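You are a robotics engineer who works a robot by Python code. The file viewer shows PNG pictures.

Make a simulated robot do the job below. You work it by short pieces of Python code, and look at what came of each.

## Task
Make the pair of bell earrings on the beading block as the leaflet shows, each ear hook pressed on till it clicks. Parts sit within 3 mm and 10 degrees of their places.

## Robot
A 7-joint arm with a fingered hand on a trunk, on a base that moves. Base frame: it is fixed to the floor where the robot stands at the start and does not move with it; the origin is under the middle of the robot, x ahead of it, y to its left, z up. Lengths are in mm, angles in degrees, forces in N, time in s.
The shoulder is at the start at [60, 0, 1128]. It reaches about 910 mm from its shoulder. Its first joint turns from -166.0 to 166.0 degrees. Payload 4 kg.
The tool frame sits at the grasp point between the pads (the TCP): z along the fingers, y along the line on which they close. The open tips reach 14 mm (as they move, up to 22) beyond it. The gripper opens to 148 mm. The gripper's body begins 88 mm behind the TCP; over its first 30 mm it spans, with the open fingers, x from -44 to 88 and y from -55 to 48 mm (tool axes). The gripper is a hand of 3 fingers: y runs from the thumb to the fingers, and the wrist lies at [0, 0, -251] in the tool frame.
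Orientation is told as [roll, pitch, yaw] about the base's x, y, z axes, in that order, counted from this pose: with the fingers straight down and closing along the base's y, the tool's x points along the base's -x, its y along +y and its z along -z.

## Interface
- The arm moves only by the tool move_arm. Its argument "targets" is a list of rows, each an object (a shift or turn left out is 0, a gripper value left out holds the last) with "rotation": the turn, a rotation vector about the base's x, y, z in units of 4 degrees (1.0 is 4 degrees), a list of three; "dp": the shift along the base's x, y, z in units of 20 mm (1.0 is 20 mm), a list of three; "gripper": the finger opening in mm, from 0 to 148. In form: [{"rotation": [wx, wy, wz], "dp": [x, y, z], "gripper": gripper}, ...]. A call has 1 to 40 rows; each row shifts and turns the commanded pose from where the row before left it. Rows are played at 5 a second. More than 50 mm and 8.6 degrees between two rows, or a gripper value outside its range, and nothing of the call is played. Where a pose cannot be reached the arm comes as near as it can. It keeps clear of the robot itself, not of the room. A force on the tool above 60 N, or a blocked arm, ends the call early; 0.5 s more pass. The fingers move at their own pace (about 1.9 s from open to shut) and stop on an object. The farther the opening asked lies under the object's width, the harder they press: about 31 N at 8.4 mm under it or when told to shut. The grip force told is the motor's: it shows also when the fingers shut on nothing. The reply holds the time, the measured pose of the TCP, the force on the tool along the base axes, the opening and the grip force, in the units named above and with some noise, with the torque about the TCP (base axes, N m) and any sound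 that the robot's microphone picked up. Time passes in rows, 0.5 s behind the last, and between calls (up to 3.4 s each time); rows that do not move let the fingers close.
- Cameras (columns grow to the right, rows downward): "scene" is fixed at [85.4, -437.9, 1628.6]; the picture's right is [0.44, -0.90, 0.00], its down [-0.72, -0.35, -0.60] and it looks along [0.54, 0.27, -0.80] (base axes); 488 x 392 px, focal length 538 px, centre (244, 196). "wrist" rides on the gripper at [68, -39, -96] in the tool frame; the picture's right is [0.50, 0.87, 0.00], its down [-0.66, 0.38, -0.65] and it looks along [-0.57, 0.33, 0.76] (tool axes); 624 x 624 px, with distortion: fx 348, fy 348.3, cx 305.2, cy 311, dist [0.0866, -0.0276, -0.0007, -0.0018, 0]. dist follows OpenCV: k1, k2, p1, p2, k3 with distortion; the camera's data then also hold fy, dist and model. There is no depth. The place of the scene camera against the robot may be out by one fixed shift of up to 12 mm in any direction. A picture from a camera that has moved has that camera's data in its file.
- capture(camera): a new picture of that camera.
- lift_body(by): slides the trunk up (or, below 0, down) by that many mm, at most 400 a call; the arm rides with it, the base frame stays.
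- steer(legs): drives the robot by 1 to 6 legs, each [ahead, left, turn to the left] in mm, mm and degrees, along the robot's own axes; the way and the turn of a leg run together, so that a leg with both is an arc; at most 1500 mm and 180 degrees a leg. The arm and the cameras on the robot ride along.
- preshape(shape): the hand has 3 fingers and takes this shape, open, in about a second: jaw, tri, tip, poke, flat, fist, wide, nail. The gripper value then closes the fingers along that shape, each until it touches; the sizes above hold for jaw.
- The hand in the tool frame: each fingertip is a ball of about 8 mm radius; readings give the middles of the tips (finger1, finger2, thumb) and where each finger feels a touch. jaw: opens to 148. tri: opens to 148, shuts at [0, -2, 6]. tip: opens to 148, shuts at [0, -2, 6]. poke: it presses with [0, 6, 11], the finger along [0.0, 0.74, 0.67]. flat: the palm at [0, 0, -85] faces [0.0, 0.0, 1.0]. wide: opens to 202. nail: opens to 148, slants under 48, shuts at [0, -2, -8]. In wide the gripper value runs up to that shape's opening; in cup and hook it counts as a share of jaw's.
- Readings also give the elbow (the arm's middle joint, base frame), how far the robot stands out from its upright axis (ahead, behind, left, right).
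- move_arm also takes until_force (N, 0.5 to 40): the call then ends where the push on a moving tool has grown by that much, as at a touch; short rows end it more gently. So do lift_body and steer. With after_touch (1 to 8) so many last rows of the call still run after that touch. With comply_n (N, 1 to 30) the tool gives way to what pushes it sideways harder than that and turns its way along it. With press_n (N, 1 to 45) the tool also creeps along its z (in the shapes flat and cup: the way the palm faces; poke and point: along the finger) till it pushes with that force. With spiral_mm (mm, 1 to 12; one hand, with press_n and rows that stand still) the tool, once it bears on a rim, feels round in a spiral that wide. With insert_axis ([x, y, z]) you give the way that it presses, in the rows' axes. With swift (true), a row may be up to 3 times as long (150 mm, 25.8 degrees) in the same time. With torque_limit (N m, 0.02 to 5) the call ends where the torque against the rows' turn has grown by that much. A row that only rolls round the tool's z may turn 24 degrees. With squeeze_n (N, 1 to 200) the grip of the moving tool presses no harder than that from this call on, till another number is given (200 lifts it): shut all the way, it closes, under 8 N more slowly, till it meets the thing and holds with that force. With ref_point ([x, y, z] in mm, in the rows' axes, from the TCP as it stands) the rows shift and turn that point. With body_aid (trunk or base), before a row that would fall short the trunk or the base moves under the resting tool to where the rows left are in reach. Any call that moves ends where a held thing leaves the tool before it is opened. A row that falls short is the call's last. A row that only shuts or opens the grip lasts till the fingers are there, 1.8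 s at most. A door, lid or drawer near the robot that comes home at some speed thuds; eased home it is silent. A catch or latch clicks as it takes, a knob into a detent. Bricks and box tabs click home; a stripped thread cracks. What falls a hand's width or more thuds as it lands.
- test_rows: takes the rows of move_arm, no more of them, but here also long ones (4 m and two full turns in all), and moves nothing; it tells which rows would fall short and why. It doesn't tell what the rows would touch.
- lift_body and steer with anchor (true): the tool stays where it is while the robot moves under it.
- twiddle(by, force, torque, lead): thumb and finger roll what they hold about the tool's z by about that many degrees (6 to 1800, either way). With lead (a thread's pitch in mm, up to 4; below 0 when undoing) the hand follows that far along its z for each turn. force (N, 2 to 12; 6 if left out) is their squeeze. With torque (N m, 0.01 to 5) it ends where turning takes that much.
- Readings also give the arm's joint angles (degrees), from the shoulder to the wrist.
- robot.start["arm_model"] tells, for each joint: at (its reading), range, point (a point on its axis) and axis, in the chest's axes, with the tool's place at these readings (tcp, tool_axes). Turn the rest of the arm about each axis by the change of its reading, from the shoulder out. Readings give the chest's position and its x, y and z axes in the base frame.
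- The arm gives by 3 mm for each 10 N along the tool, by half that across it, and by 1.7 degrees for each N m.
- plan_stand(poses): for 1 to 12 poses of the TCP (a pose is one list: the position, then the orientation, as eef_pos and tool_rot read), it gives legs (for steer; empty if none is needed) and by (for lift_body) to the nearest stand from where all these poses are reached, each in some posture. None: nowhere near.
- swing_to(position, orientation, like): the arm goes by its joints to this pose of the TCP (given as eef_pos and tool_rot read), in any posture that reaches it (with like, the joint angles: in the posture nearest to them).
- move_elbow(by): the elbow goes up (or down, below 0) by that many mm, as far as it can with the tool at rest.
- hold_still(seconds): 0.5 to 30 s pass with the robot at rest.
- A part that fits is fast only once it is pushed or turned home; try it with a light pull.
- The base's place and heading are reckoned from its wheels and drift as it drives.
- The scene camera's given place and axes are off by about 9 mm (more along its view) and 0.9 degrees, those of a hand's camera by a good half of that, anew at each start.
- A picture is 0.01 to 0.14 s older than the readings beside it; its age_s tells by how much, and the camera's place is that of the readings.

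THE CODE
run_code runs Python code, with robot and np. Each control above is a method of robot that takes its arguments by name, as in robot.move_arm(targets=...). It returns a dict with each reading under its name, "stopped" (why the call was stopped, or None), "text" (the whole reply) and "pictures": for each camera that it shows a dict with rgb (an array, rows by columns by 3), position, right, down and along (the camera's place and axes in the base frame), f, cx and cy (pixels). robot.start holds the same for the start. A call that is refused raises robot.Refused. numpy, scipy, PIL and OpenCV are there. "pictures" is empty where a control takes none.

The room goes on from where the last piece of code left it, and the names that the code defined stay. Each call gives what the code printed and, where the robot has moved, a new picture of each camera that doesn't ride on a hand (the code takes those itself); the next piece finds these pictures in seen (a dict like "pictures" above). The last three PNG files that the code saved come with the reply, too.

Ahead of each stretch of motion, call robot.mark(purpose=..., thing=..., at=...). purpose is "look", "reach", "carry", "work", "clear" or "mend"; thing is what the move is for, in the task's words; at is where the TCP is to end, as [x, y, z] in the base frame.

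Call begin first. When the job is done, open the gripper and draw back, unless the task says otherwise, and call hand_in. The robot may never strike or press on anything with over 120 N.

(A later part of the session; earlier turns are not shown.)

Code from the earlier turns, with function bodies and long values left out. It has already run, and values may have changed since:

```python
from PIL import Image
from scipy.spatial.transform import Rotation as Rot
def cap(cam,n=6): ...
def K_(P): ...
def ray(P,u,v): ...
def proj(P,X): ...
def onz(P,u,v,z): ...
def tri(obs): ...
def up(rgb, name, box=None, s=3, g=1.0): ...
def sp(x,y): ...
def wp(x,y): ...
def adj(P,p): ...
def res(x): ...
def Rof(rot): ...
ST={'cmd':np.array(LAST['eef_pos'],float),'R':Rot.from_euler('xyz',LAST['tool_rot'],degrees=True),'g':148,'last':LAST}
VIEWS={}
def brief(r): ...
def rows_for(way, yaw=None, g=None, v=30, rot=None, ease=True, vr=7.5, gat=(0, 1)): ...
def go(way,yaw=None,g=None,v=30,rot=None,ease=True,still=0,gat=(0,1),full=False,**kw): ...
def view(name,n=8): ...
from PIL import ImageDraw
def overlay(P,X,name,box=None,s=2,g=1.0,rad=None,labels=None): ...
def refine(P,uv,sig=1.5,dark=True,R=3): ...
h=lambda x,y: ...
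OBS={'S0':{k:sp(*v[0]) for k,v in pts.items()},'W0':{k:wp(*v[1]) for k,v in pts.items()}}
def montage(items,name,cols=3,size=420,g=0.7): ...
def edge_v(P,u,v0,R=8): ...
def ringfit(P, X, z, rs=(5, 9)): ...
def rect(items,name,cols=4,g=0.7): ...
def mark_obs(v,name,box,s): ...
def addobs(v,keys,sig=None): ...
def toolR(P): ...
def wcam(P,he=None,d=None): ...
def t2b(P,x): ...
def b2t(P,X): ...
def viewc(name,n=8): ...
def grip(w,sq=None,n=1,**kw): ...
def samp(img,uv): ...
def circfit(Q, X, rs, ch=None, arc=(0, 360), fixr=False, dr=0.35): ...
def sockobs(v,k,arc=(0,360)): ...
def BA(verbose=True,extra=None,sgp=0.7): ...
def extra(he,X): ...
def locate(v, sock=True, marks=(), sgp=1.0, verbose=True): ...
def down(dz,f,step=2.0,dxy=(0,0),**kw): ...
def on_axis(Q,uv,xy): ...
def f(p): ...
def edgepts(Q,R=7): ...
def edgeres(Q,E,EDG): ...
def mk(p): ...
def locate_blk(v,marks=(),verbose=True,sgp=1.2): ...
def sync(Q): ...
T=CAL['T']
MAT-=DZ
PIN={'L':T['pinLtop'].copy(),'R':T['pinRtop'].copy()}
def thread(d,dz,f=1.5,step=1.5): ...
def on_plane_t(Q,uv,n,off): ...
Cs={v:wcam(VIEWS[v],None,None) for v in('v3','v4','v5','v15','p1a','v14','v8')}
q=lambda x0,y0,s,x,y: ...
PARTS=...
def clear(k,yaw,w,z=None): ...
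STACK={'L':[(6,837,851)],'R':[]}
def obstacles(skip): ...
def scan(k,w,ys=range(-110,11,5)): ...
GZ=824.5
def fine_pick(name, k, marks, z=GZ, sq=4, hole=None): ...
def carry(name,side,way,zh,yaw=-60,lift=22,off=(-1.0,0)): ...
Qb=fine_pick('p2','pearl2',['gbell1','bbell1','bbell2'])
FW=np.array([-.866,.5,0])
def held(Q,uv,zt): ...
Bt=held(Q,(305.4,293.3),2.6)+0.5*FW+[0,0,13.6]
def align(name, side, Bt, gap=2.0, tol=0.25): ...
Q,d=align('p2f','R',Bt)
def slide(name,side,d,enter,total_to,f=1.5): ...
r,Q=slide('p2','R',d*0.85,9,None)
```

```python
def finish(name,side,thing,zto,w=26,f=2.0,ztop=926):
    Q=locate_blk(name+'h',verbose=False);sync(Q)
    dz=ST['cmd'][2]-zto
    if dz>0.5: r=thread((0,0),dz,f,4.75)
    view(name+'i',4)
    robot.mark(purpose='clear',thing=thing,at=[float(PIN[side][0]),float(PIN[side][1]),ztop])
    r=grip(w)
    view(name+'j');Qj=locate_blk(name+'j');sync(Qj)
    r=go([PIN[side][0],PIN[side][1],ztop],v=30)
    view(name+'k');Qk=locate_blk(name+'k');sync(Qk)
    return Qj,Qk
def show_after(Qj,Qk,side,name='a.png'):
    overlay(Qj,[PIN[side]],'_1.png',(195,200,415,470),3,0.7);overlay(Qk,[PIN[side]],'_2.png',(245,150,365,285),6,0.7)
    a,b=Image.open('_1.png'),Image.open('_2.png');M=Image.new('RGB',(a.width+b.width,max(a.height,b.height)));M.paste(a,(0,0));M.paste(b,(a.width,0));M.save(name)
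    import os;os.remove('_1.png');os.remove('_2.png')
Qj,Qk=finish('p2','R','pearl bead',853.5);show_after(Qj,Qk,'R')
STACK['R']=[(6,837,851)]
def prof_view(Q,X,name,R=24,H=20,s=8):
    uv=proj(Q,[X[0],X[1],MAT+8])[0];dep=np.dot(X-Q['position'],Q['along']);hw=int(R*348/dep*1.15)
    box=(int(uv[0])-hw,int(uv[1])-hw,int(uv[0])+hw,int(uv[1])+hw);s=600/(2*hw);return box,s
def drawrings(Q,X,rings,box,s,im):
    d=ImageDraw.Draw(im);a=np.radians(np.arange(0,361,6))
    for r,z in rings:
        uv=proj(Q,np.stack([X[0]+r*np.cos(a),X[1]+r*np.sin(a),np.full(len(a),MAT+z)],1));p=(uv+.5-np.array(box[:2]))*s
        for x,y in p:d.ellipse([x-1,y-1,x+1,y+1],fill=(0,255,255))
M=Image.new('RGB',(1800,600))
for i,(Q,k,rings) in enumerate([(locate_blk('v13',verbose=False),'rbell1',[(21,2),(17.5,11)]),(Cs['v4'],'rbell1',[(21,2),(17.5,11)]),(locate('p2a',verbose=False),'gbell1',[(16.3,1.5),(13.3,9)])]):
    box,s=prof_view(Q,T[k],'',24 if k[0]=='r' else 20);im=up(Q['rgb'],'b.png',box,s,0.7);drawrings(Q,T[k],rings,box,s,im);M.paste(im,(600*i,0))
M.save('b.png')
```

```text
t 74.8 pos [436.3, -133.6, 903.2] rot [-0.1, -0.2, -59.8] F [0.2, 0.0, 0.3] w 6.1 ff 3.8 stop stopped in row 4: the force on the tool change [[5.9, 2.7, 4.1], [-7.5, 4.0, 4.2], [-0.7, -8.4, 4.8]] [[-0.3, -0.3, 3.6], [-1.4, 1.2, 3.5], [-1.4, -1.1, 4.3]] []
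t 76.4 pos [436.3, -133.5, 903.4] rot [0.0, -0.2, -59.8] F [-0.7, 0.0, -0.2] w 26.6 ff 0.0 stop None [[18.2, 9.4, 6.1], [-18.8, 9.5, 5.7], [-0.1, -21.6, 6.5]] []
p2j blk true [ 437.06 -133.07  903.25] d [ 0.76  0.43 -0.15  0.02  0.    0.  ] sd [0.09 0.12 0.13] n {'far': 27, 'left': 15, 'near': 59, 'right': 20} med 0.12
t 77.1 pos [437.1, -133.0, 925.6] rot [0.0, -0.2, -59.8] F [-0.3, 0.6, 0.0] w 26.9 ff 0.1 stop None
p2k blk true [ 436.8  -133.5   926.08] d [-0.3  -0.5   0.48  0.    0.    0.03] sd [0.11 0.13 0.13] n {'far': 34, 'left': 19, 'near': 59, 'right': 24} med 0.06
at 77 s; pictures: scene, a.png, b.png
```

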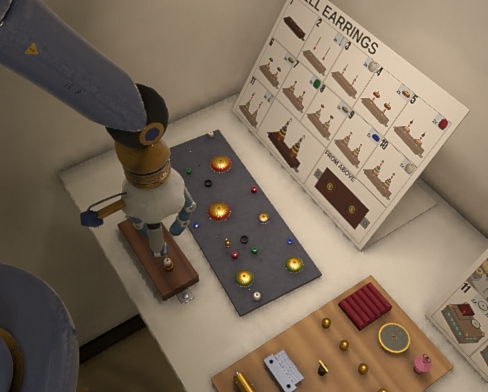

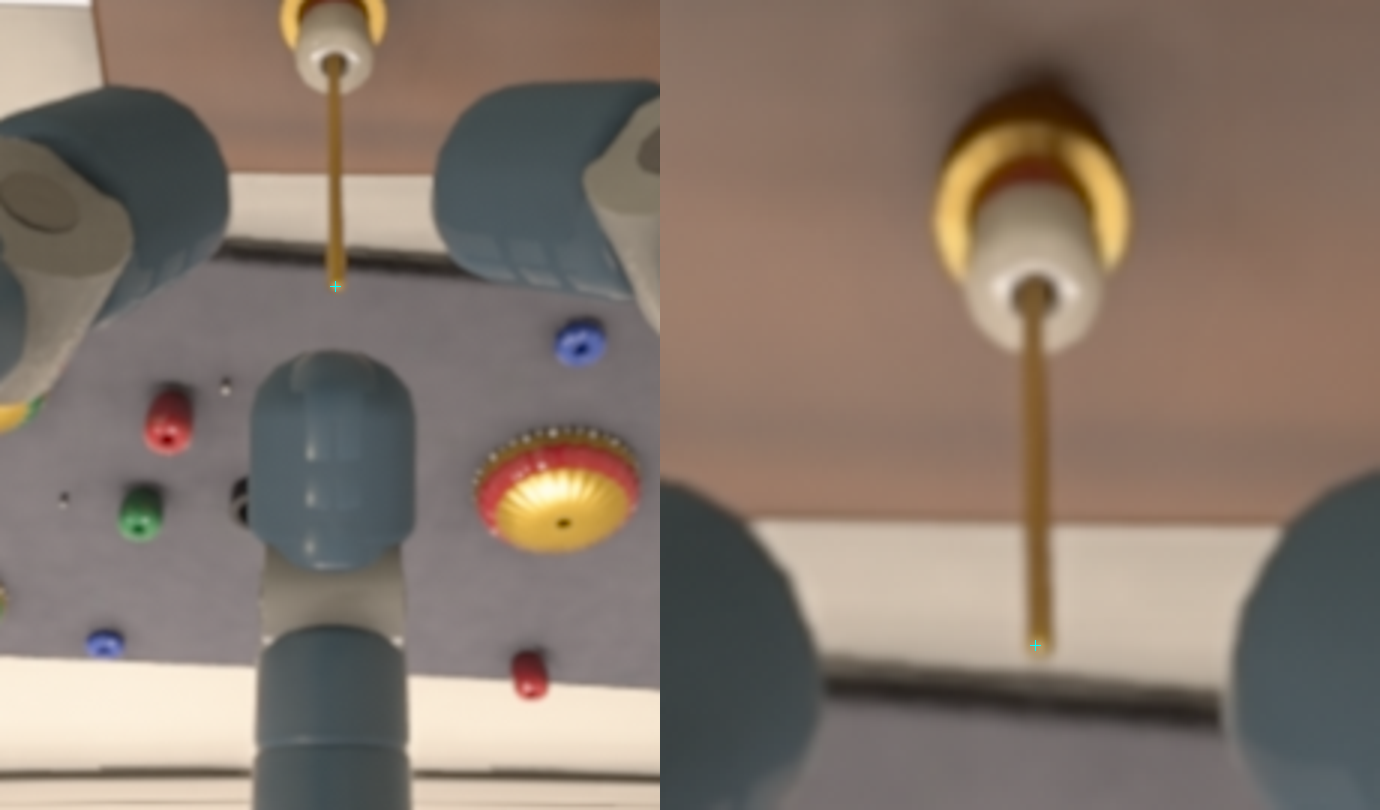

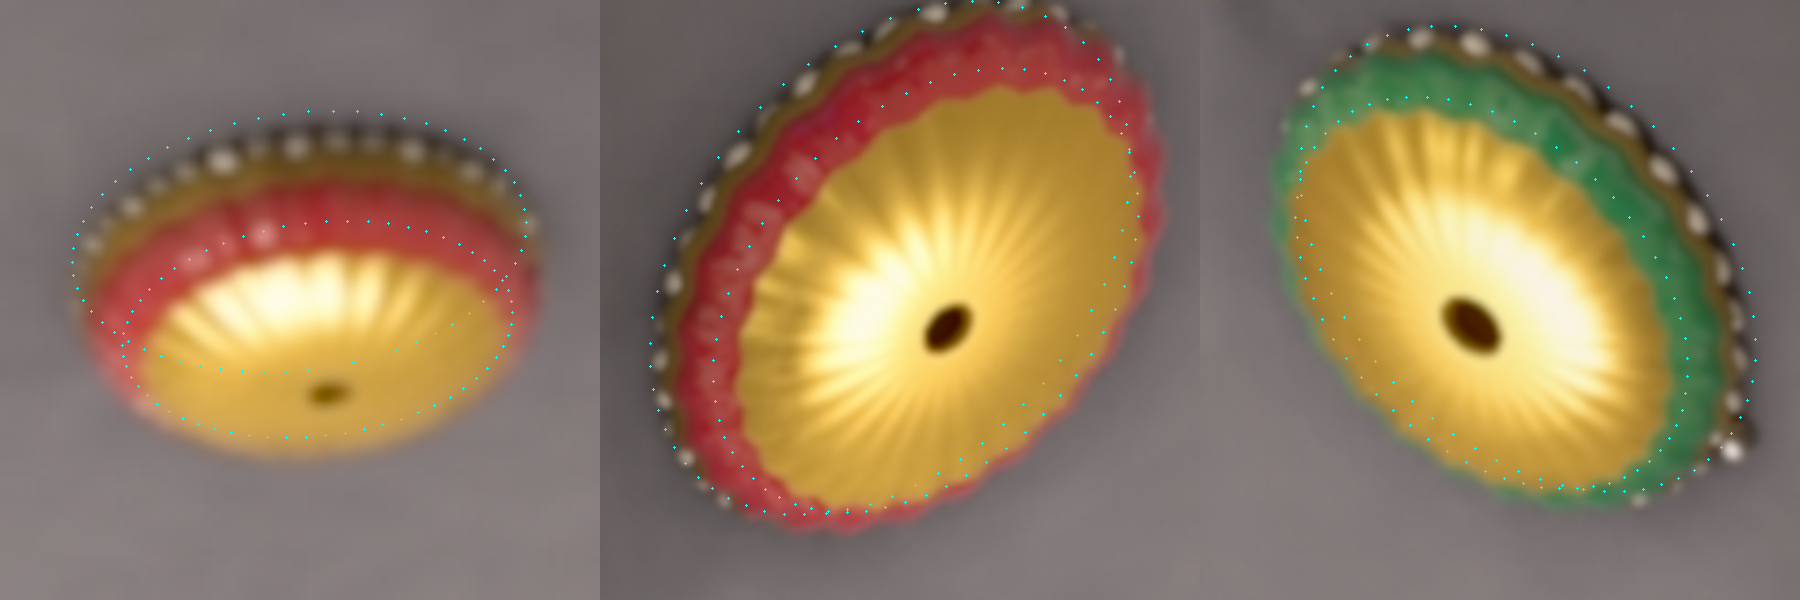

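```python
def reach(name,k,thing,yaw,w,way,zh=856,hole=None):
    X=PARTS[k][0];robot.mark(purpose='reach',thing=thing,at=[float(X[0]),float(X[1]),823.5])
    r=go(way+[[X[0],X[1],zh+22],[X[0],X[1],zh]],yaw=yaw,g=w,v=32,still=1)
    return viewc(name+'a')
def fine_pick(name,k,marks,sq=4,hole=None,close=True):
    hk=hole or k
    addobs(name+'a',marks+[hk]);Q=locate(name+'a');sync(Q)
    X=onz(Q,*OBS[name+'a'][hk],T[hk][2]);print('part at',X,'moved',X-T[hk])
    if np.linalg.norm((X-T[hk])[:2])>2: print('CHECK');return None
    r=go([[X[0],X[1],838],[X[0],X[1],826.5]],v=13)
    r=down(5.5,1.5,1.4)
    view(name+'b');addobs(name+'b',marks+[hk]);Q=locate(name+'b');sync(Q);print('in tool',b2t(Q,X))
    if close:
        r=grip(0,sq,2);view(name+'c',4)
    return Q
Q=reach('r1','rbell1','large red bell',-60,54,[[500,-140,926]],zh=860)
overlay(Q,[T[k] for k in('rbell1','rbell2b','bbell1','bbell2','gbell1','blue2')],'a.png',None,2,0.8)
```

```text
t 79.0 pos [584.1, -149.5, 859.4] rot [-0.2, 0.1, -60.1] F [-0.6, -0.4, -0.2] w 54.5 ff 0.1 stop None
at 79 s; pictures: scene, a.png
```

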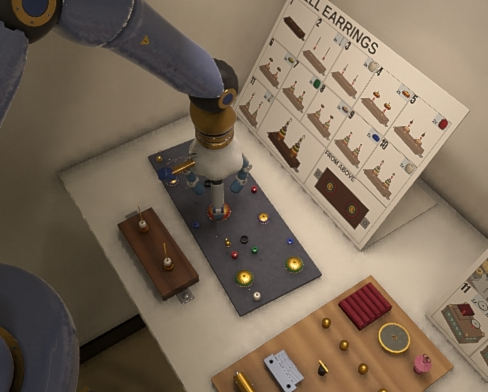

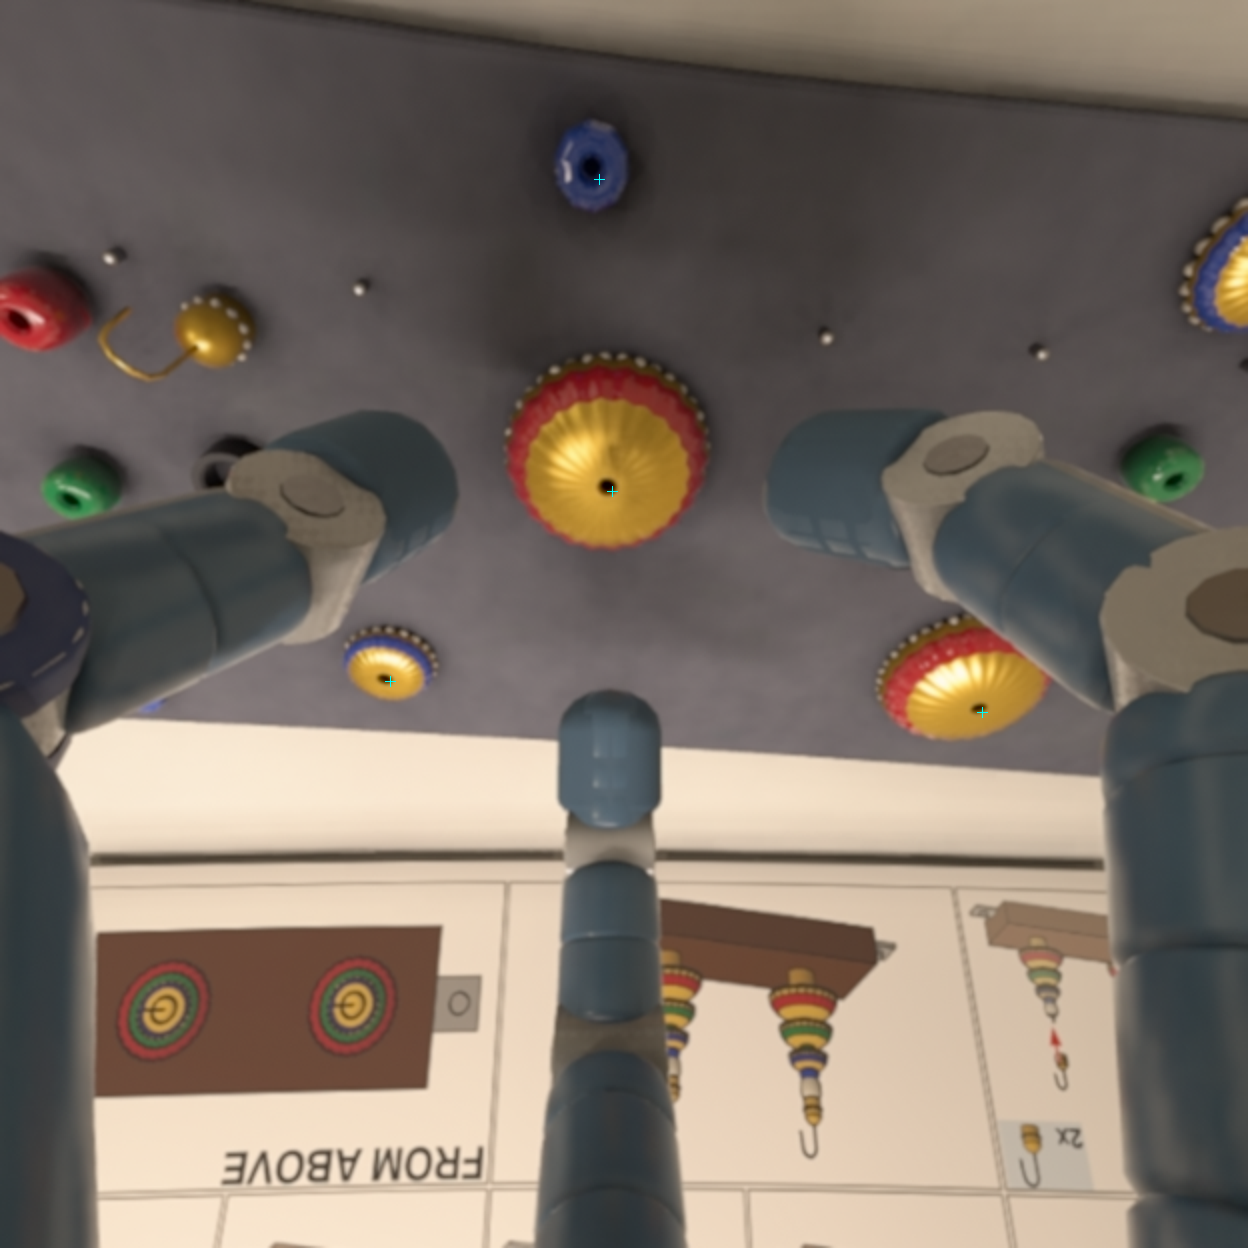

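```python
Qb=fine_pick('r1','rbell1',['bbell1','rbell2b'],sq=4)
robot.mark(purpose='carry',thing='large red bell',at=[437.4,-132.6,852])
r=go(ST['cmd']+[0,0,16],v=9);print(r['fingertips'],r.get('touch'))
Q=viewc('r1d',4)
montage([(Qb,(305,290),85),(VIEWS['r1c'],(305,290),85),(Q,(305,290),85)],'a.png',cols=3,size=595)
```

```text
r1a d [ 1.4   0.45  0.24  0.02 -0.02 -0.01] true [ 585.5  -149.05  859.64] true-cmd [ 0.85  0.1  -0.36] {'bbell1': 0.1, 'rbell2b': 0.2, 'rbell1': 0.1}
part at [ 584.68 -149.15  825.81] moved [0.02 0.   0.  ]
t 80.2 pos [583.1, -147.2, 826.5] rot [-0.1, 0.1, -60.1] F [0.2, 0.2, 0.4] w 54.5 ff 0.1 stop None
t 81.5 pos [584.6, -147.6, 822.8] rot [-0.1, 0.1, -60.1] F [-0.3, 0.5, 0.9] w 54.7 ff 0.0 stop stopped in row 4: the force on the tool changed by as m
['fingertips: [[29.6, 18.6, 5.8], [-30.3, 16.5, 6.4], [-0.3, -35.1, 5.7]]', 'touch: [[30.4, 17.3, 15.1], -, -]']
r1b d [-0.04 -1.21  0.3  -0.   -0.01 -0.01] true [ 584.56 -148.81  823.1 ] true-cmd [-0.12  0.33  0.3 ] {'bbell1': 0.0, 'rbell2b': 0.1, 'rbell1': 0.1}
in tool [-0.34 -0.07 -2.72]
t 83.4 pos [584.6, -149.0, 824.6] rot [-0.1, -0.1, -60.1] F [0.9, 0.9, 2.6] w 36.4 ff 4.1 stop None [[20.0, 11.7, 5.2], [-20.7, 12.0, 5.3], [0.0, -24.2, 4.4]] ['touch: [[14.8, 9.5, 9.0], [-16.3, 9.8, 8.7], [-0.2, -19.2, 9.5]]']
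t: 84.6
eef_pos: [583.6, -147.5, 835.3]
tool_rot: [-0.2, 0.0, -60.1]
contact_force: [0.4, -0.5, 0.7]
wrist_torque: [-0.03, -0.01, 0.02]
gripper_width: 20.7
finger_force: 0.1
shape: tip
fingertips: [[14.8, 8.8, 6.0], [-14.9, 9.8, 5.1], [-0.5, -19.2, 5.4]]
joint angles: [4.7, 46.3, -11.2, 101.5, 14.6, 33.6, -54.7]
elbow: [391.8, -70.8, 1333.1]
joints allow a turn about the tool's z of: [260.0, -170.0]
trunk travel left (down, up): [-563.0, 27.0]
robot x, y, heading: [66.2, -36.3, -0.1]
stands out: [576.0, 334.0, 325.0, 317.0]
chest position: [65.2, -38.9, 1127.8]
chest axes: [[1.0, -0.0014, 0.0001], [0.0014, 1.0, -0.0001], [-0.0001, 0.0001, 1.0]]
stopped in row 3: the held thing left the tool; the commanded pose is now the measured one
[[14.8, 8.8, 6.0], [-14.9, 9.8, 5.1], [-0.5, -19.2, 5.4]] None
at 85 s; pictures: scene, a.png
```

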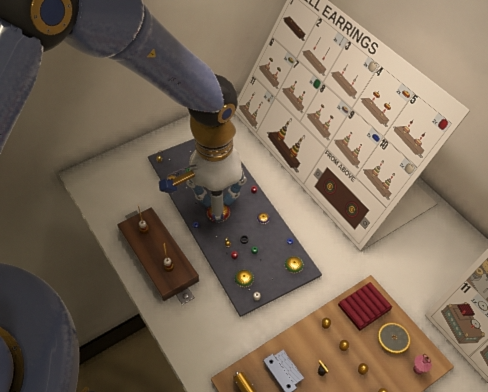

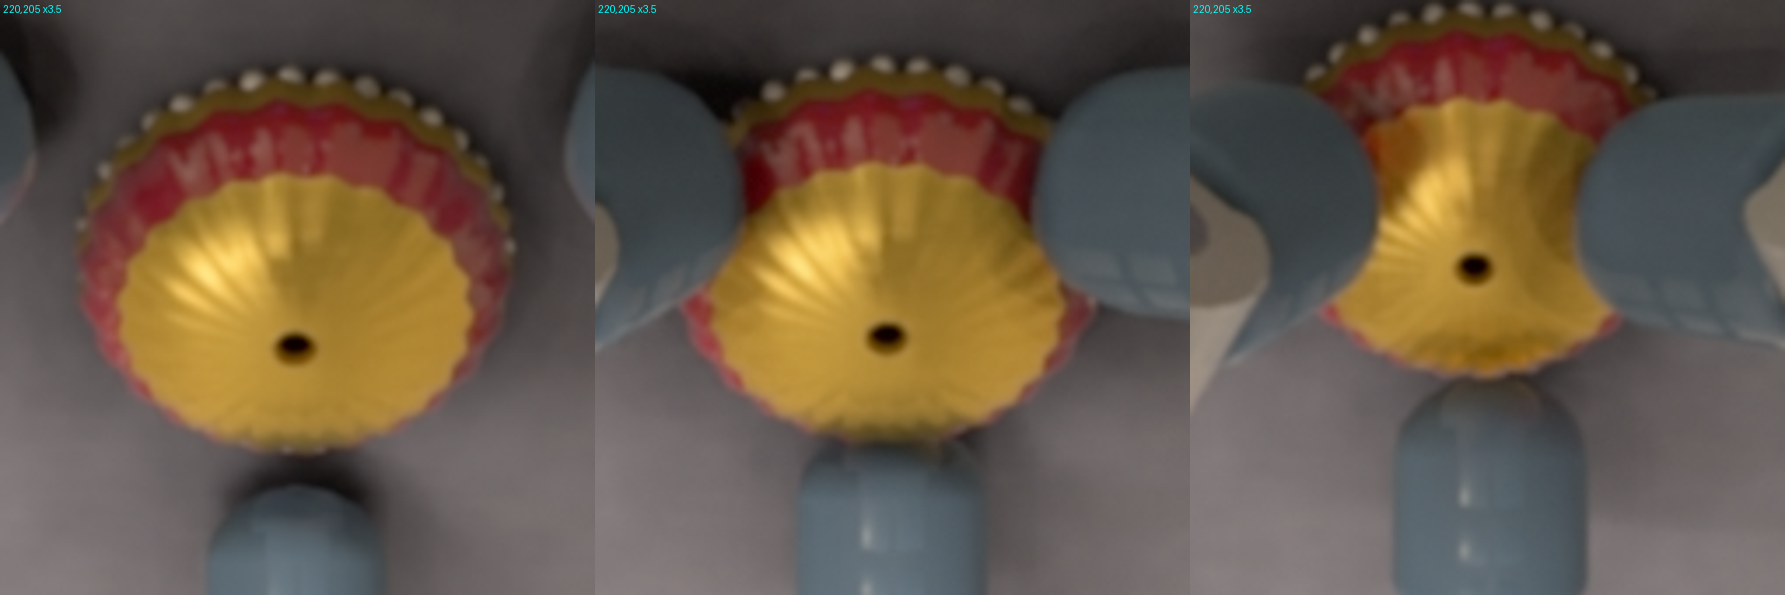

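```python
addobs('r1d',['bbell1','rbell2b','rbell1']);Q=locate('r1d');sync(Q);ST['R']=Rot.from_euler('xyz',ST['last']['tool_rot'],degrees=True)
robot.mark(purpose='mend',thing='large red bell',at=[584.7,-149.2,823])
r=go([584.7,-149.2,873],yaw=-60,v=20)
r=robot.preshape(shape='nail');ST['last']=r;print(brief(r),r['fingertips'])
r=robot.move_arm(targets=[{'gripper':54}],squeeze_n=200);ST['last']=r;print(brief(r),r['fingertips'])
r=go([584.7,-149.2,845],v=14);print(r['fingertips'])
Q=viewc('r2a');overlay(Q,[T['rbell1']]+[t2b(Q,t) for t in Q['tips']],'a.png',None,2,0.8)
```

```text
r1d d [-1.17  1.24  0.63  0.    0.03  0.29] true [ 582.43 -146.26  835.93] true-cmd [-1.17  1.24  0.63] {'bbell1': 0.1, 'rbell2b': 2.0, 'rbell1': 6.1}
t 85.8 pos [586.1, -151.0, 872.4] rot [-0.2, -0.1, -60.1] F [1.2, 0.8, 0.2] w 0.0 ff 4.4 stop None
t 86.7 pos [585.8, -151.1, 872.1] rot [-0.2, 0.0, -60.1] F [0.6, -0.2, -0.1] w 139.4 ff 0.1 stop None [[67.1, 39.1, 8.2], [-64.6, 37.1, 9.1], [0.2, -76.4, 7.6]]
t 89.1 pos [585.8, -151.1, 872.1] rot [-0.2, 0.0, -60.1] F [-1.0, -0.7, 0.5] w 53.1 ff 0.1 stop None [[30.1, 16.8, -5.0], [-30.4, 16.9, -5.3], [-0.1, -35.1, -4.6]]
t 90.0 pos [585.5, -150.9, 842.6] rot [-0.2, 0.0, -60.1] F [1.0, -1.4, 0.4] w 52.8 ff 0.0 stop None
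[[30.1, 16.8, -5.0], [-30.5, 18.7, -5.1], [-0.1, -35.1, -4.6]]
at 90 s; pictures: scene, a.png
```

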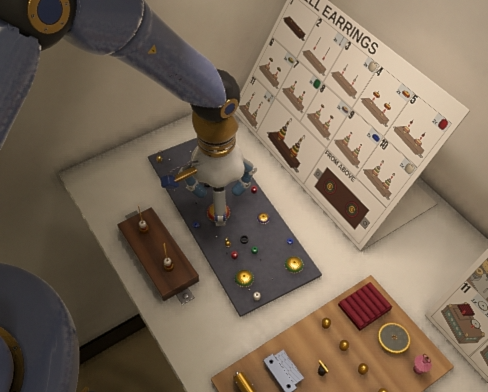

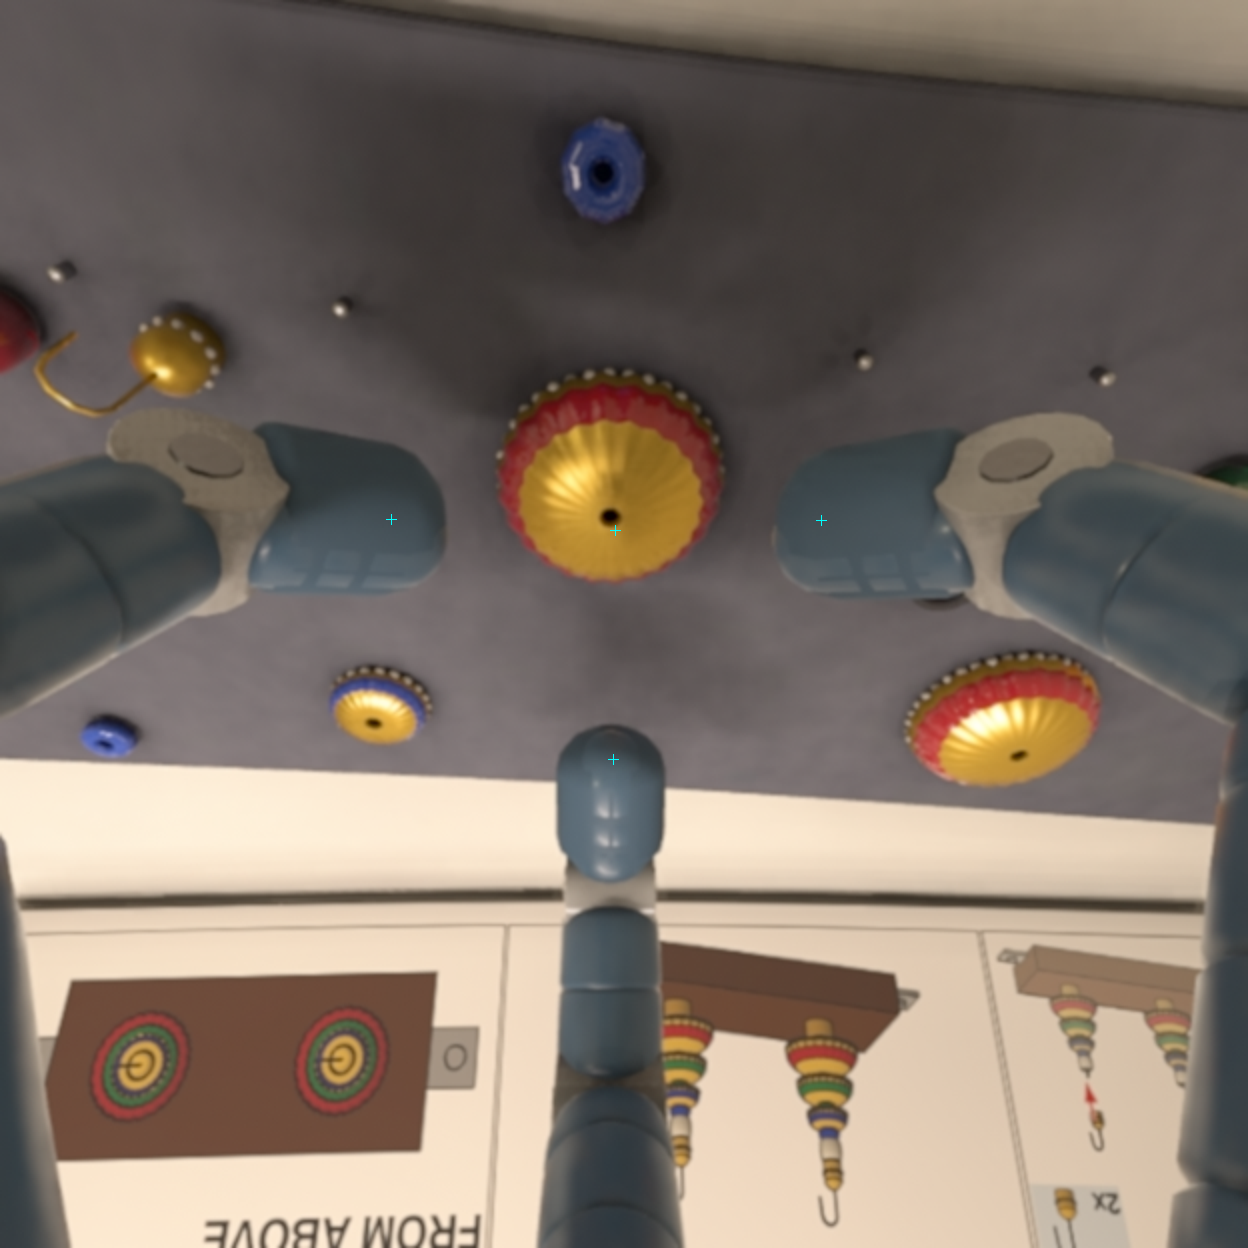

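```python
OBS['r2a']={'bbell1':refine(Q,h(373,723),2.2),'rbell2b':refine(Q,h(1019,755),2.2)};Q=locate('r2a');sync(Q)
uv=refine(Q,h(610,517),2.8);X=onz(Q,*uv,T['rbell1'][2]);print(X,X-T['rbell1']);T['rbell1']=X;PARTS['rbell1']=(X,21,17)
e=np.array([.866,.5,0]);n=np.array([.5,-.866,0]);x=on_plane_t(Q,h(1016,460),n,8);print('distal',x@e,x[2])
e=np.array([0,-1,0]);n=np.array([1.,0,0]);x=on_plane_t(Q,h(207,455),n,8);print('thumb distal',x@e,x[2])
SH={'s':'nail'}
def clear(k,yaw,w,z=None):
    X=PARTS[k][0];r0=8+w/2
    if SH['s']=='tip':
        z=MAT+15;prof=[(r0,6,8.5),((r0+r0*.8+19)/2,-4,10),(r0*.8+19,-14,10.5),((r0*1.3+60)/2,-30,10.5),(r0*.5+41,-45,12),(45,-70,12)]
    else:
        z=MAT+3;prof=[(r0,-5,8.5),(r0+11,-10.5,10),(r0+22,-16,10.5),(r0*.8+32,-32,10.5),(r0*.55+43,-50,12),(50,-70,12)]
    best=(1e9,'')
    for az in(30,150,270):
        u=np.array([np.cos(np.radians(az+yaw)),np.sin(np.radians(az+yaw))])
        for r,zz,rr in prof:
            p=X[:2]+u*r;pz=z-zz
            for nm,c,R,z0,z1 in obstacles(k):
                dh=max(np.linalg.norm(p-c)-R,0);dv=max(pz-z1,0);d=np.hypot(dh,dv)-rr
                if d<best[0]:best=(round(float(d),1),nm)
            n_=p@[.864,-.503];u_=p@[.503,.864]
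            d=np.linalg.norm([max(n_-480,0),max(65-u_,u_-237,0),max(pz-825,0)])-rr
            if d<best[0]:best=(round(float(d),1),'block')
    return best
scan('rbell1',53,range(-100,-25,5))
```

```text
r2a d [ 0.76 -0.75  0.41  0.02 -0.01 -0.02] true [ 586.26 -151.65  843.01] true-cmd [ 1.56 -2.45 -1.99] {'bbell1': 0.1, 'rbell2b': 0.1}
[ 582.59 -149.58  825.81] [-2.06 -0.43  0.  ]
distal 54.74376386545594 -19.149445872373235
thumb distal 54.43475340302301 -18.412689292897227
rbell1 53 [(-100, 1.7, 'blue2'), (-95, 4.0, 'hold2'), (-90, 7.1, 'hold2'), (-85, 10.9, 'hold2'), (-80, 15.2, 'hold2'), (-75, 15.8, 'hook1'), (-70, 11.2, 'hook1'), (-65, 6.8, 'hook1'), (-60, 3.0, 'hook1'), (-55, 0.2, 'hook1'), (-50, -1.1, 'hook1'), (-45, -0.5, 'hook1'), (-40, 1.9, 'hook1'), (-35, 5.5, 'hook1'), (-30, 5.3, 'hold1')]
at 90 s; pictures: none, as the robot has not moved
```

```python
r=go([[X[0],X[1],830],[X[0],X[1],818]],yaw=-76,v=11)
r=down(9,2.5,1.5)
view('r2b');addobs('r2b',['bbell1','rbell2b','rbell1']);Qb=locate('r2b');sync(Qb);print(b2t(Qb,X))
overlay(Qb,[T['rbell1']]+[t2b(Qb,t) for t in Qb['tips']],'a.png',None,2,0.7)
```

```text
t 91.1 pos [584.0, -148.5, 818.4] rot [-0.1, 0.0, -75.8] F [-0.4, 0.2, 0.2] w 52.8 ff 0.0 stop None
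t 92.9 pos [584.0, -149.6, 811.7] rot [-0.1, 0.0, -75.8] F [0.0, -0.6, 0.8] w 52.4 ff 0.1 stop stopped in row 6: the force on the tool changed by as m
['fingertips: [[30.1, 16.8, -5.0], [-30.5, 18.7, -5.1], [0.1, -34.5, -4.9]]', 'touch: [-, -, [0.5, -32.5, 3.3]]']
r2b d [-0.93 -0.86 -0.27 -0.01 -0.01  0.04] true [ 583.07 -150.46  811.43] true-cmd [ 0.48 -0.87 -0.27] {'bbell1': 0.3, 'rbell1': 0.2}
[  0.98  -0.27 -14.39]
at 93 s; pictures: scene, a.png
```

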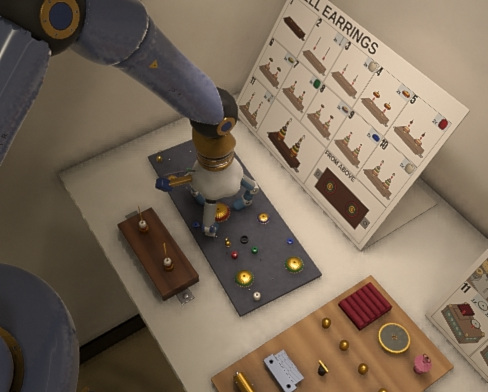

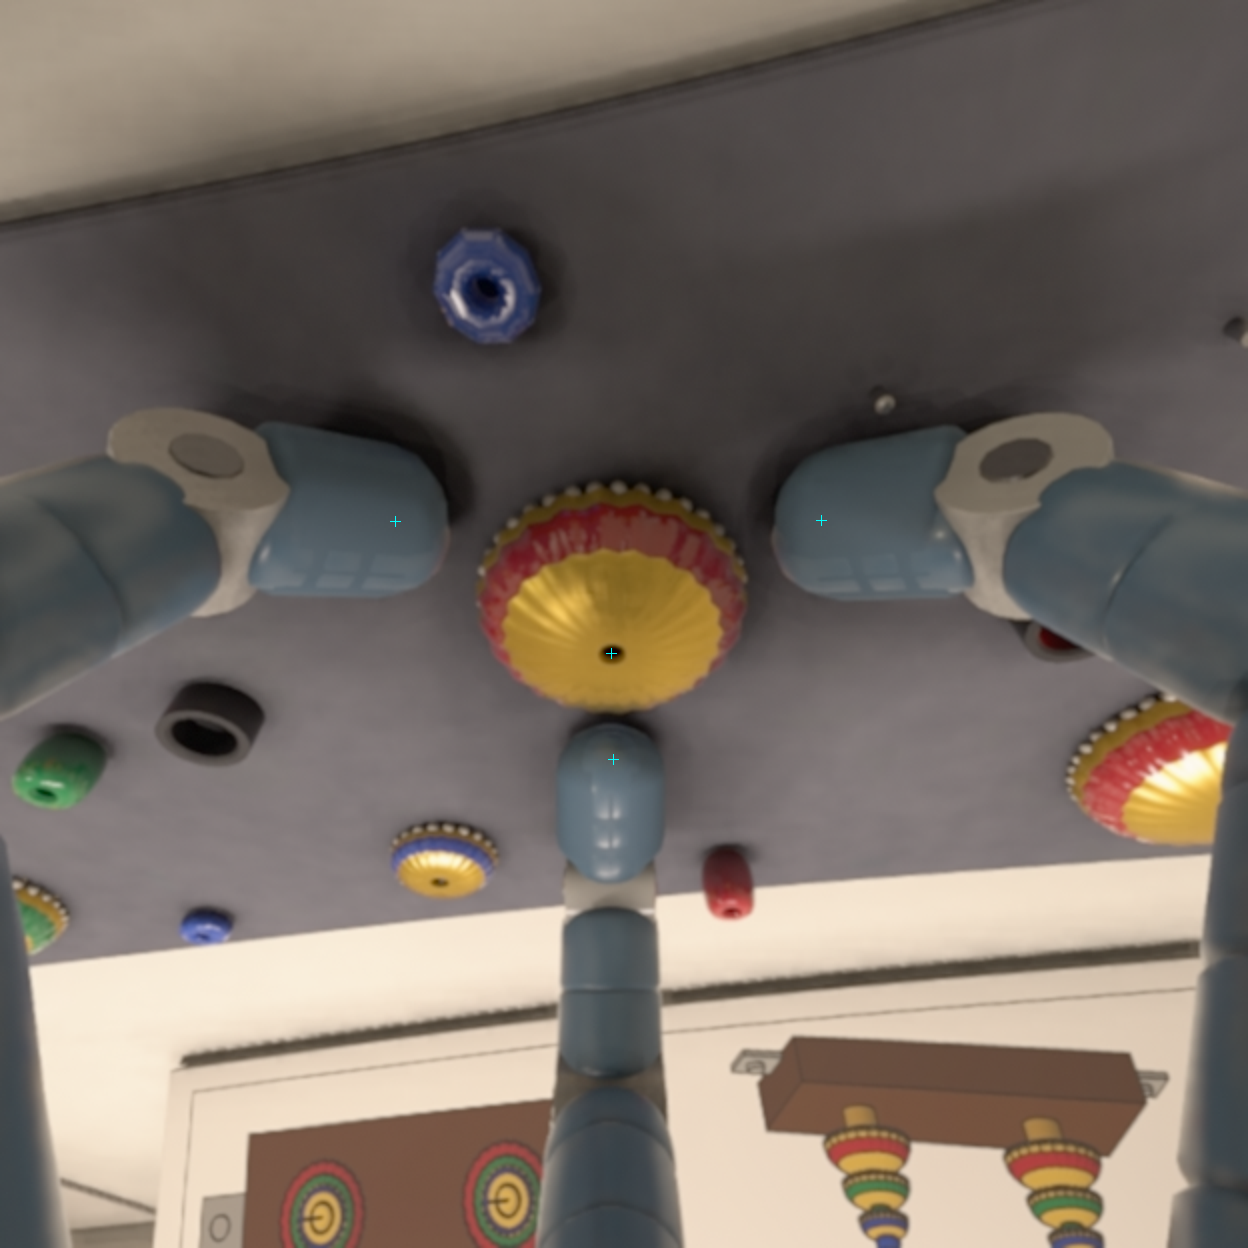

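```python
r=robot.move_arm(targets=[{'dp':[0,0,0]},{'dp':[0,0,0]},{'gripper':0},{'gripper':0}],press_n=3,squeeze_n=5);ST['last']=r;print(r['text'])
Qc=viewc('r2c',4)
montage([(Qb,(305,300),85),(Qc,(305,300),85)],'a.png',cols=2,size=765)
```

```text
t: 94.2
eef_pos: [582.2, -149.9, 810.5]
tool_rot: [0.0, 0.0, -75.8]
contact_force: [1.2, -0.9, 0.4]
mean force: [0.15, 0.01, 0.48]
wrist_torque: [-0.01, 0.05, -0.03]
gripper_width: 37.0
finger_force: 0.0
shape: nail
fingertips: [[21.5, 12.9, -8.9], [-19.7, 12.4, -7.9], [0.4, -28.9, -8.3]]
touch: [[17.9, 11.2, -2.1], [-15.7, 8.8, -1.8], -]
joint angles: [3.5, 49.6, -13.1, 101.1, 19.3, 31.6, -43.1]
elbow: [403.7, -62.9, 1318.1]
joints allow a turn about the tool's z of: [250.0, -190.0]
trunk travel left (down, up): [-563.0, 27.0]
robot x, y, heading: [66.2, -36.3, -0.1]
stands out: [578.0, 334.0, 325.0, 317.0]
chest position: [65.3, -39.0, 1127.8]
chest axes: [[1.0, -0.0014, -0.0001], [0.0014, 1.0, 0.0], [0.0001, 0.0, 1.0]]
at 94 s; pictures: scene, a.png
```

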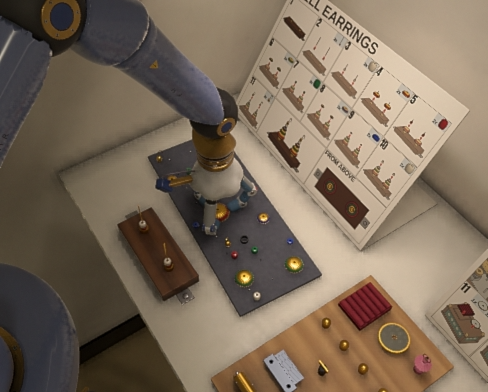

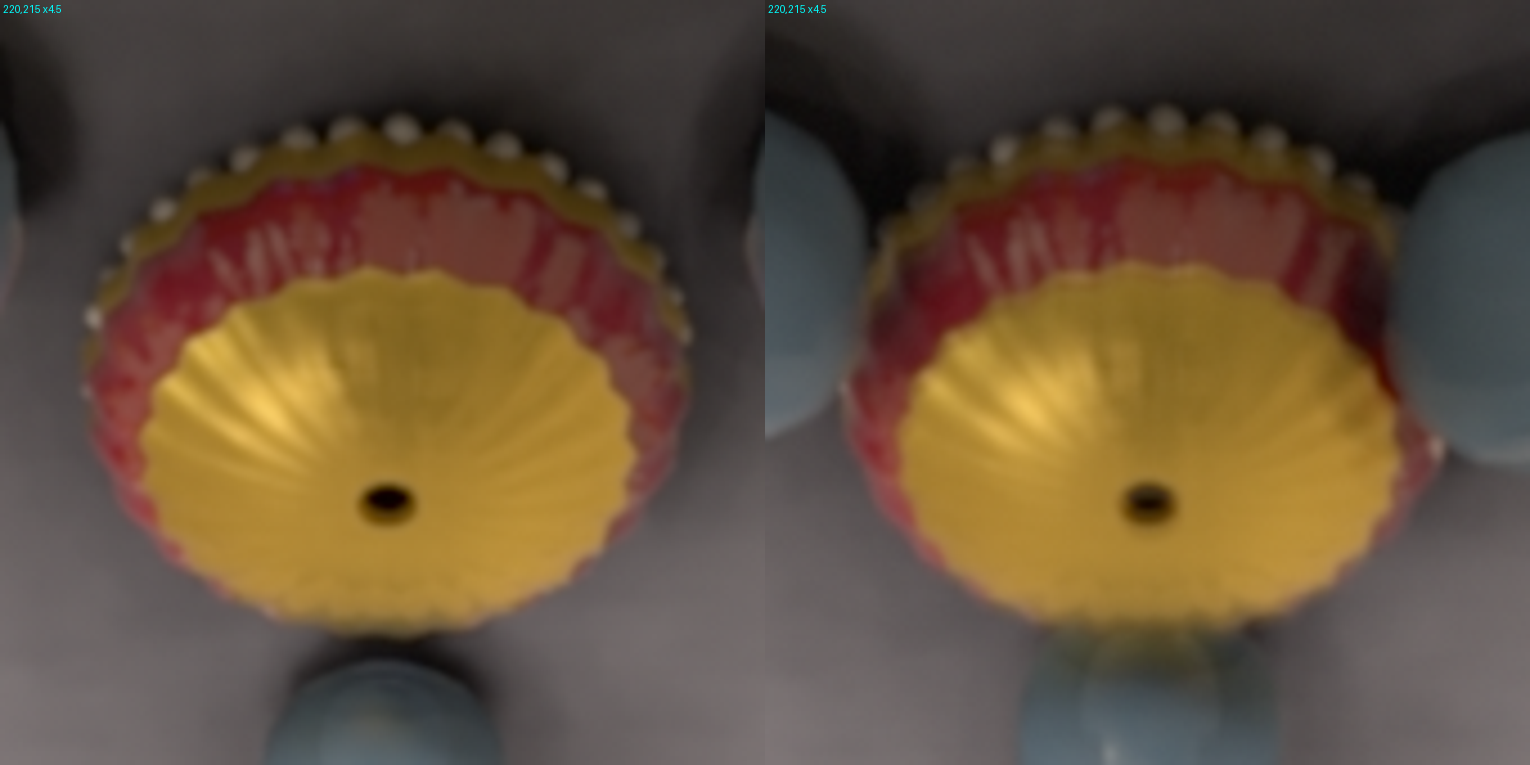

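```python
r=robot.move_arm(targets=[{'dp':[0,0,0]}]*3,press_n=3);ST['last']=r;print(r['text'])
Qc=viewc('r2c',4)
montage([(Qb,(305,300),85),(Qc,(305,300),85)],'a.png',cols=2,size=765)
```

```text
t: 95.1
eef_pos: [582.3, -149.9, 810.7]
tool_rot: [0.0, 0.0, -75.8]
contact_force: [-0.1, 0.3, 3.7]
mean force: [-0.05, -0.15, 1.32]
wrist_torque: [-0.04, -0.02, 0.0]
gripper_width: 34.5
finger_force: 5.2
shape: nail
fingertips: [[21.9, 12.8, -7.5], [-21.5, 11.0, -8.7], [-0.4, -26.7, -8.1]]
touch: [[17.9, 9.1, 0.2], [-17.1, 7.6, 0.2], [-0.5, -22.4, -0.2]]
joint angles: [3.5, 49.6, -13.1, 101.1, 19.3, 31.5, -43.0]
elbow: [403.7, -62.9, 1318.1]
joints allow a turn about the tool's z of: [250.0, -190.0]
trunk travel left (down, up): [-563.0, 27.0]
robot x, y, heading: [66.2, -36.3, -0.1]
stands out: [577.0, 334.0, 325.0, 317.0]
chest position: [65.1, -38.9, 1127.9]
chest axes: [[1.0, -0.0014, 0.0002], [0.0014, 1.0, -0.0001], [-0.0002, 0.0001, 1.0]]
at 95 s; pictures: scene, a.png
```

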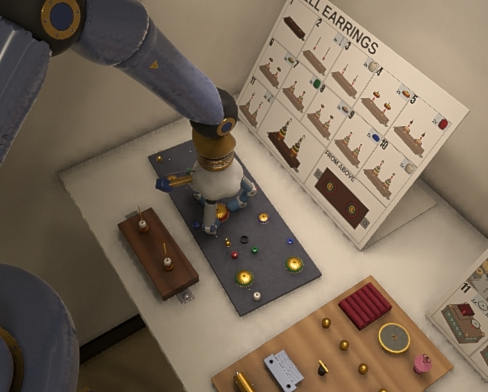

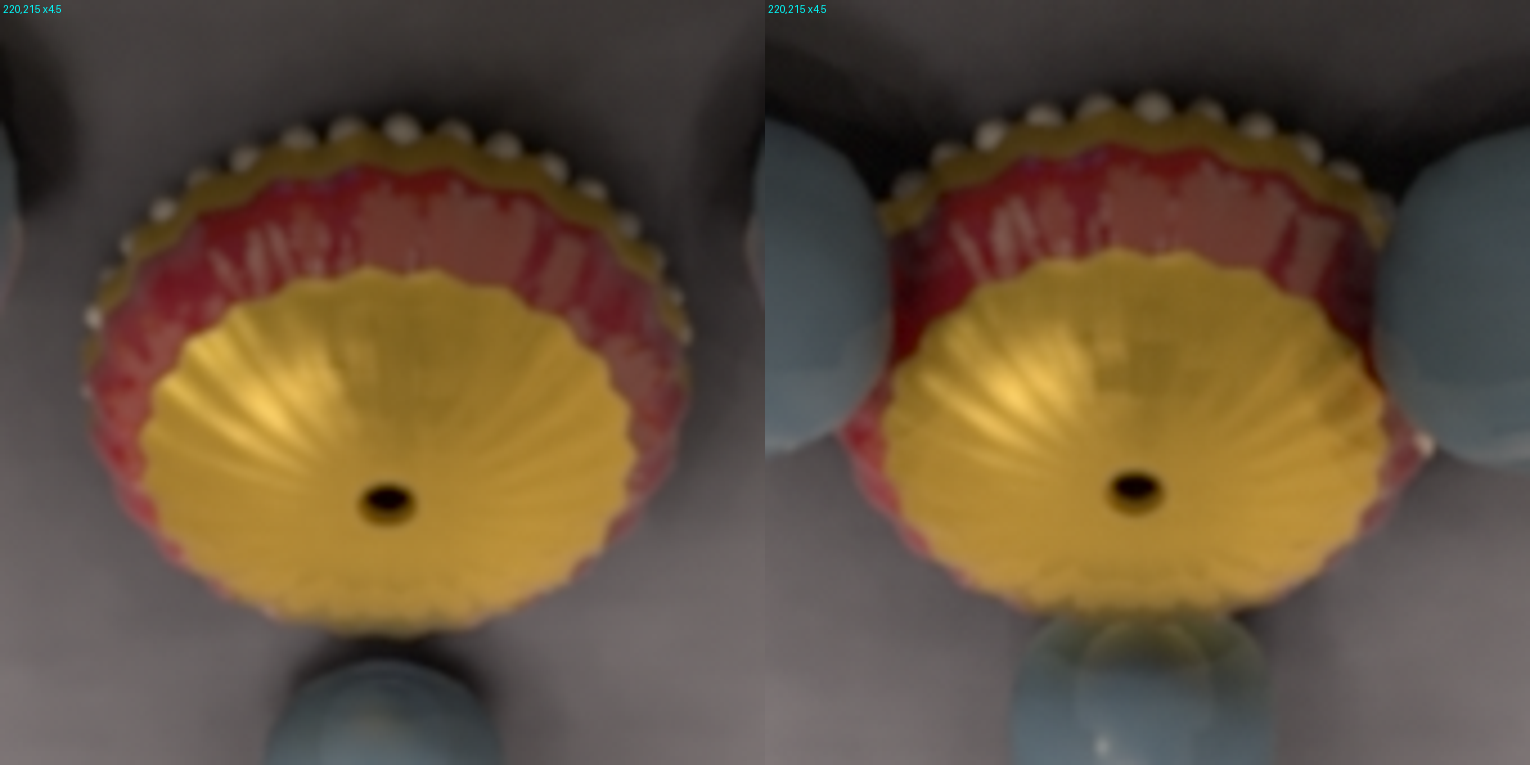

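```python
addobs('r2c',['bbell1']);Qc=locate('r2c');ST['cmd']=np.array([583.0,-150.3,810.0])
robot.mark(purpose='carry',thing='large red bell',at=[437.4,-132.6,840])
r=go(ST['cmd']+[0,0,24],v=10);print(r['fingertips'],r.get('touch'))
Qd=viewc('r2d',4)
montage([(Qc,(305,300),85),(Qd,(305,300),85)],'a.png',cols=2,size=765)
```

```text
r2c d [ 0.98  0.37  0.09 -0.    0.    0.  ] true [ 583.28 -149.53  810.79] true-cmd [ 0.21  0.93 -0.64] {'bbell1': 0.0}
t 96.3 pos [582.7, -148.0, 833.6] rot [0.0, 0.0, -75.8] F [0.2, -0.1, 0.4] w 33.9 ff 4.9 stop None
[[21.9, 12.8, -7.5], [-21.2, 12.5, -7.7], [-0.4, -26.7, -8.1]] [[17.8, 10.4, 0.5], [-17.9, 7.9, 0.0], [-1.4, -22.1, 0.2]]
at 96 s; pictures: scene, a.png
```

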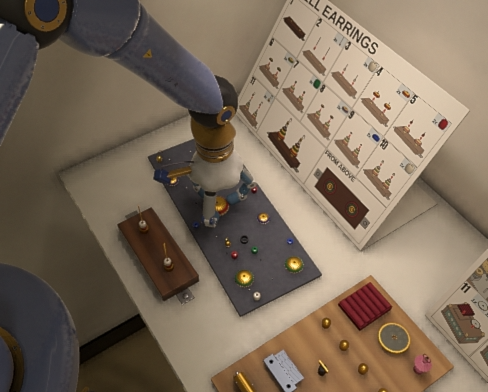

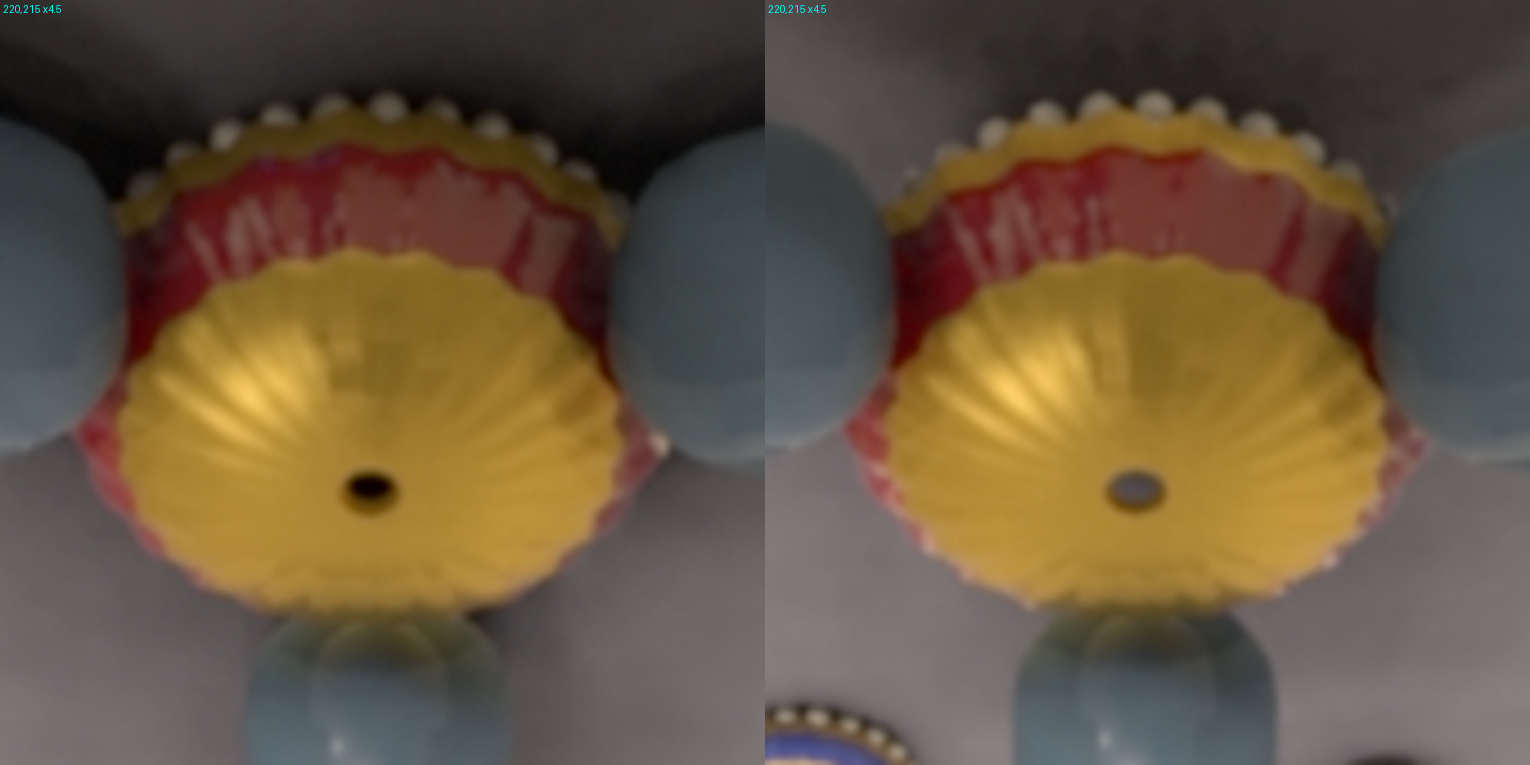

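```python
PARTS.pop('rbell1');c=ST['cmd'].copy()
r=go([[c[0]-10,c[1]+2,880],[520,-141,912],[PIN['R'][0]+12,PIN['R'][1]-1,911],[PIN['R'][0]+1.5,PIN['R'][1],907]],yaw=-60,v=32,still=1);print(r['fingertips'],r.get('touch'))
view('r2f');Q=locate_blk('r2f');sync(Q);print('pin in tool',b2t(Q,PIN['R']),proj(Q,PIN['R']))
montage([(Q,(305,280),110),(Q,(302,324),15)],'a.png',cols=2,size=750)
```

```text
t 98.2 pos [438.2, -131.0, 907.8] rot [0.3, -0.3, -59.8] F [-1.2, -0.2, -0.5] w 33.9 ff 5.0 stop None
[[20.8, 12.7, -7.7], [-19.8, 12.7, -8.3], [-0.4, -26.7, -8.1]] [[18.3, 10.2, 0.2], [-17.1, 8.2, 0.2], [-1.2, -22.6, 0.2]]
r2f blk true [ 438.76 -131.09  906.94] d [ 0.56 -0.09 -0.86 -0.    0.01  0.03] sd [0.09 0.12 0.13] n {'far': 7, 'left': 20, 'near': 61, 'right': 24} med 0.08
pin in tool [-0.59 -1.9   5.22] [[298.51 286.95]]
at 98 s; pictures: scene, a.png
```

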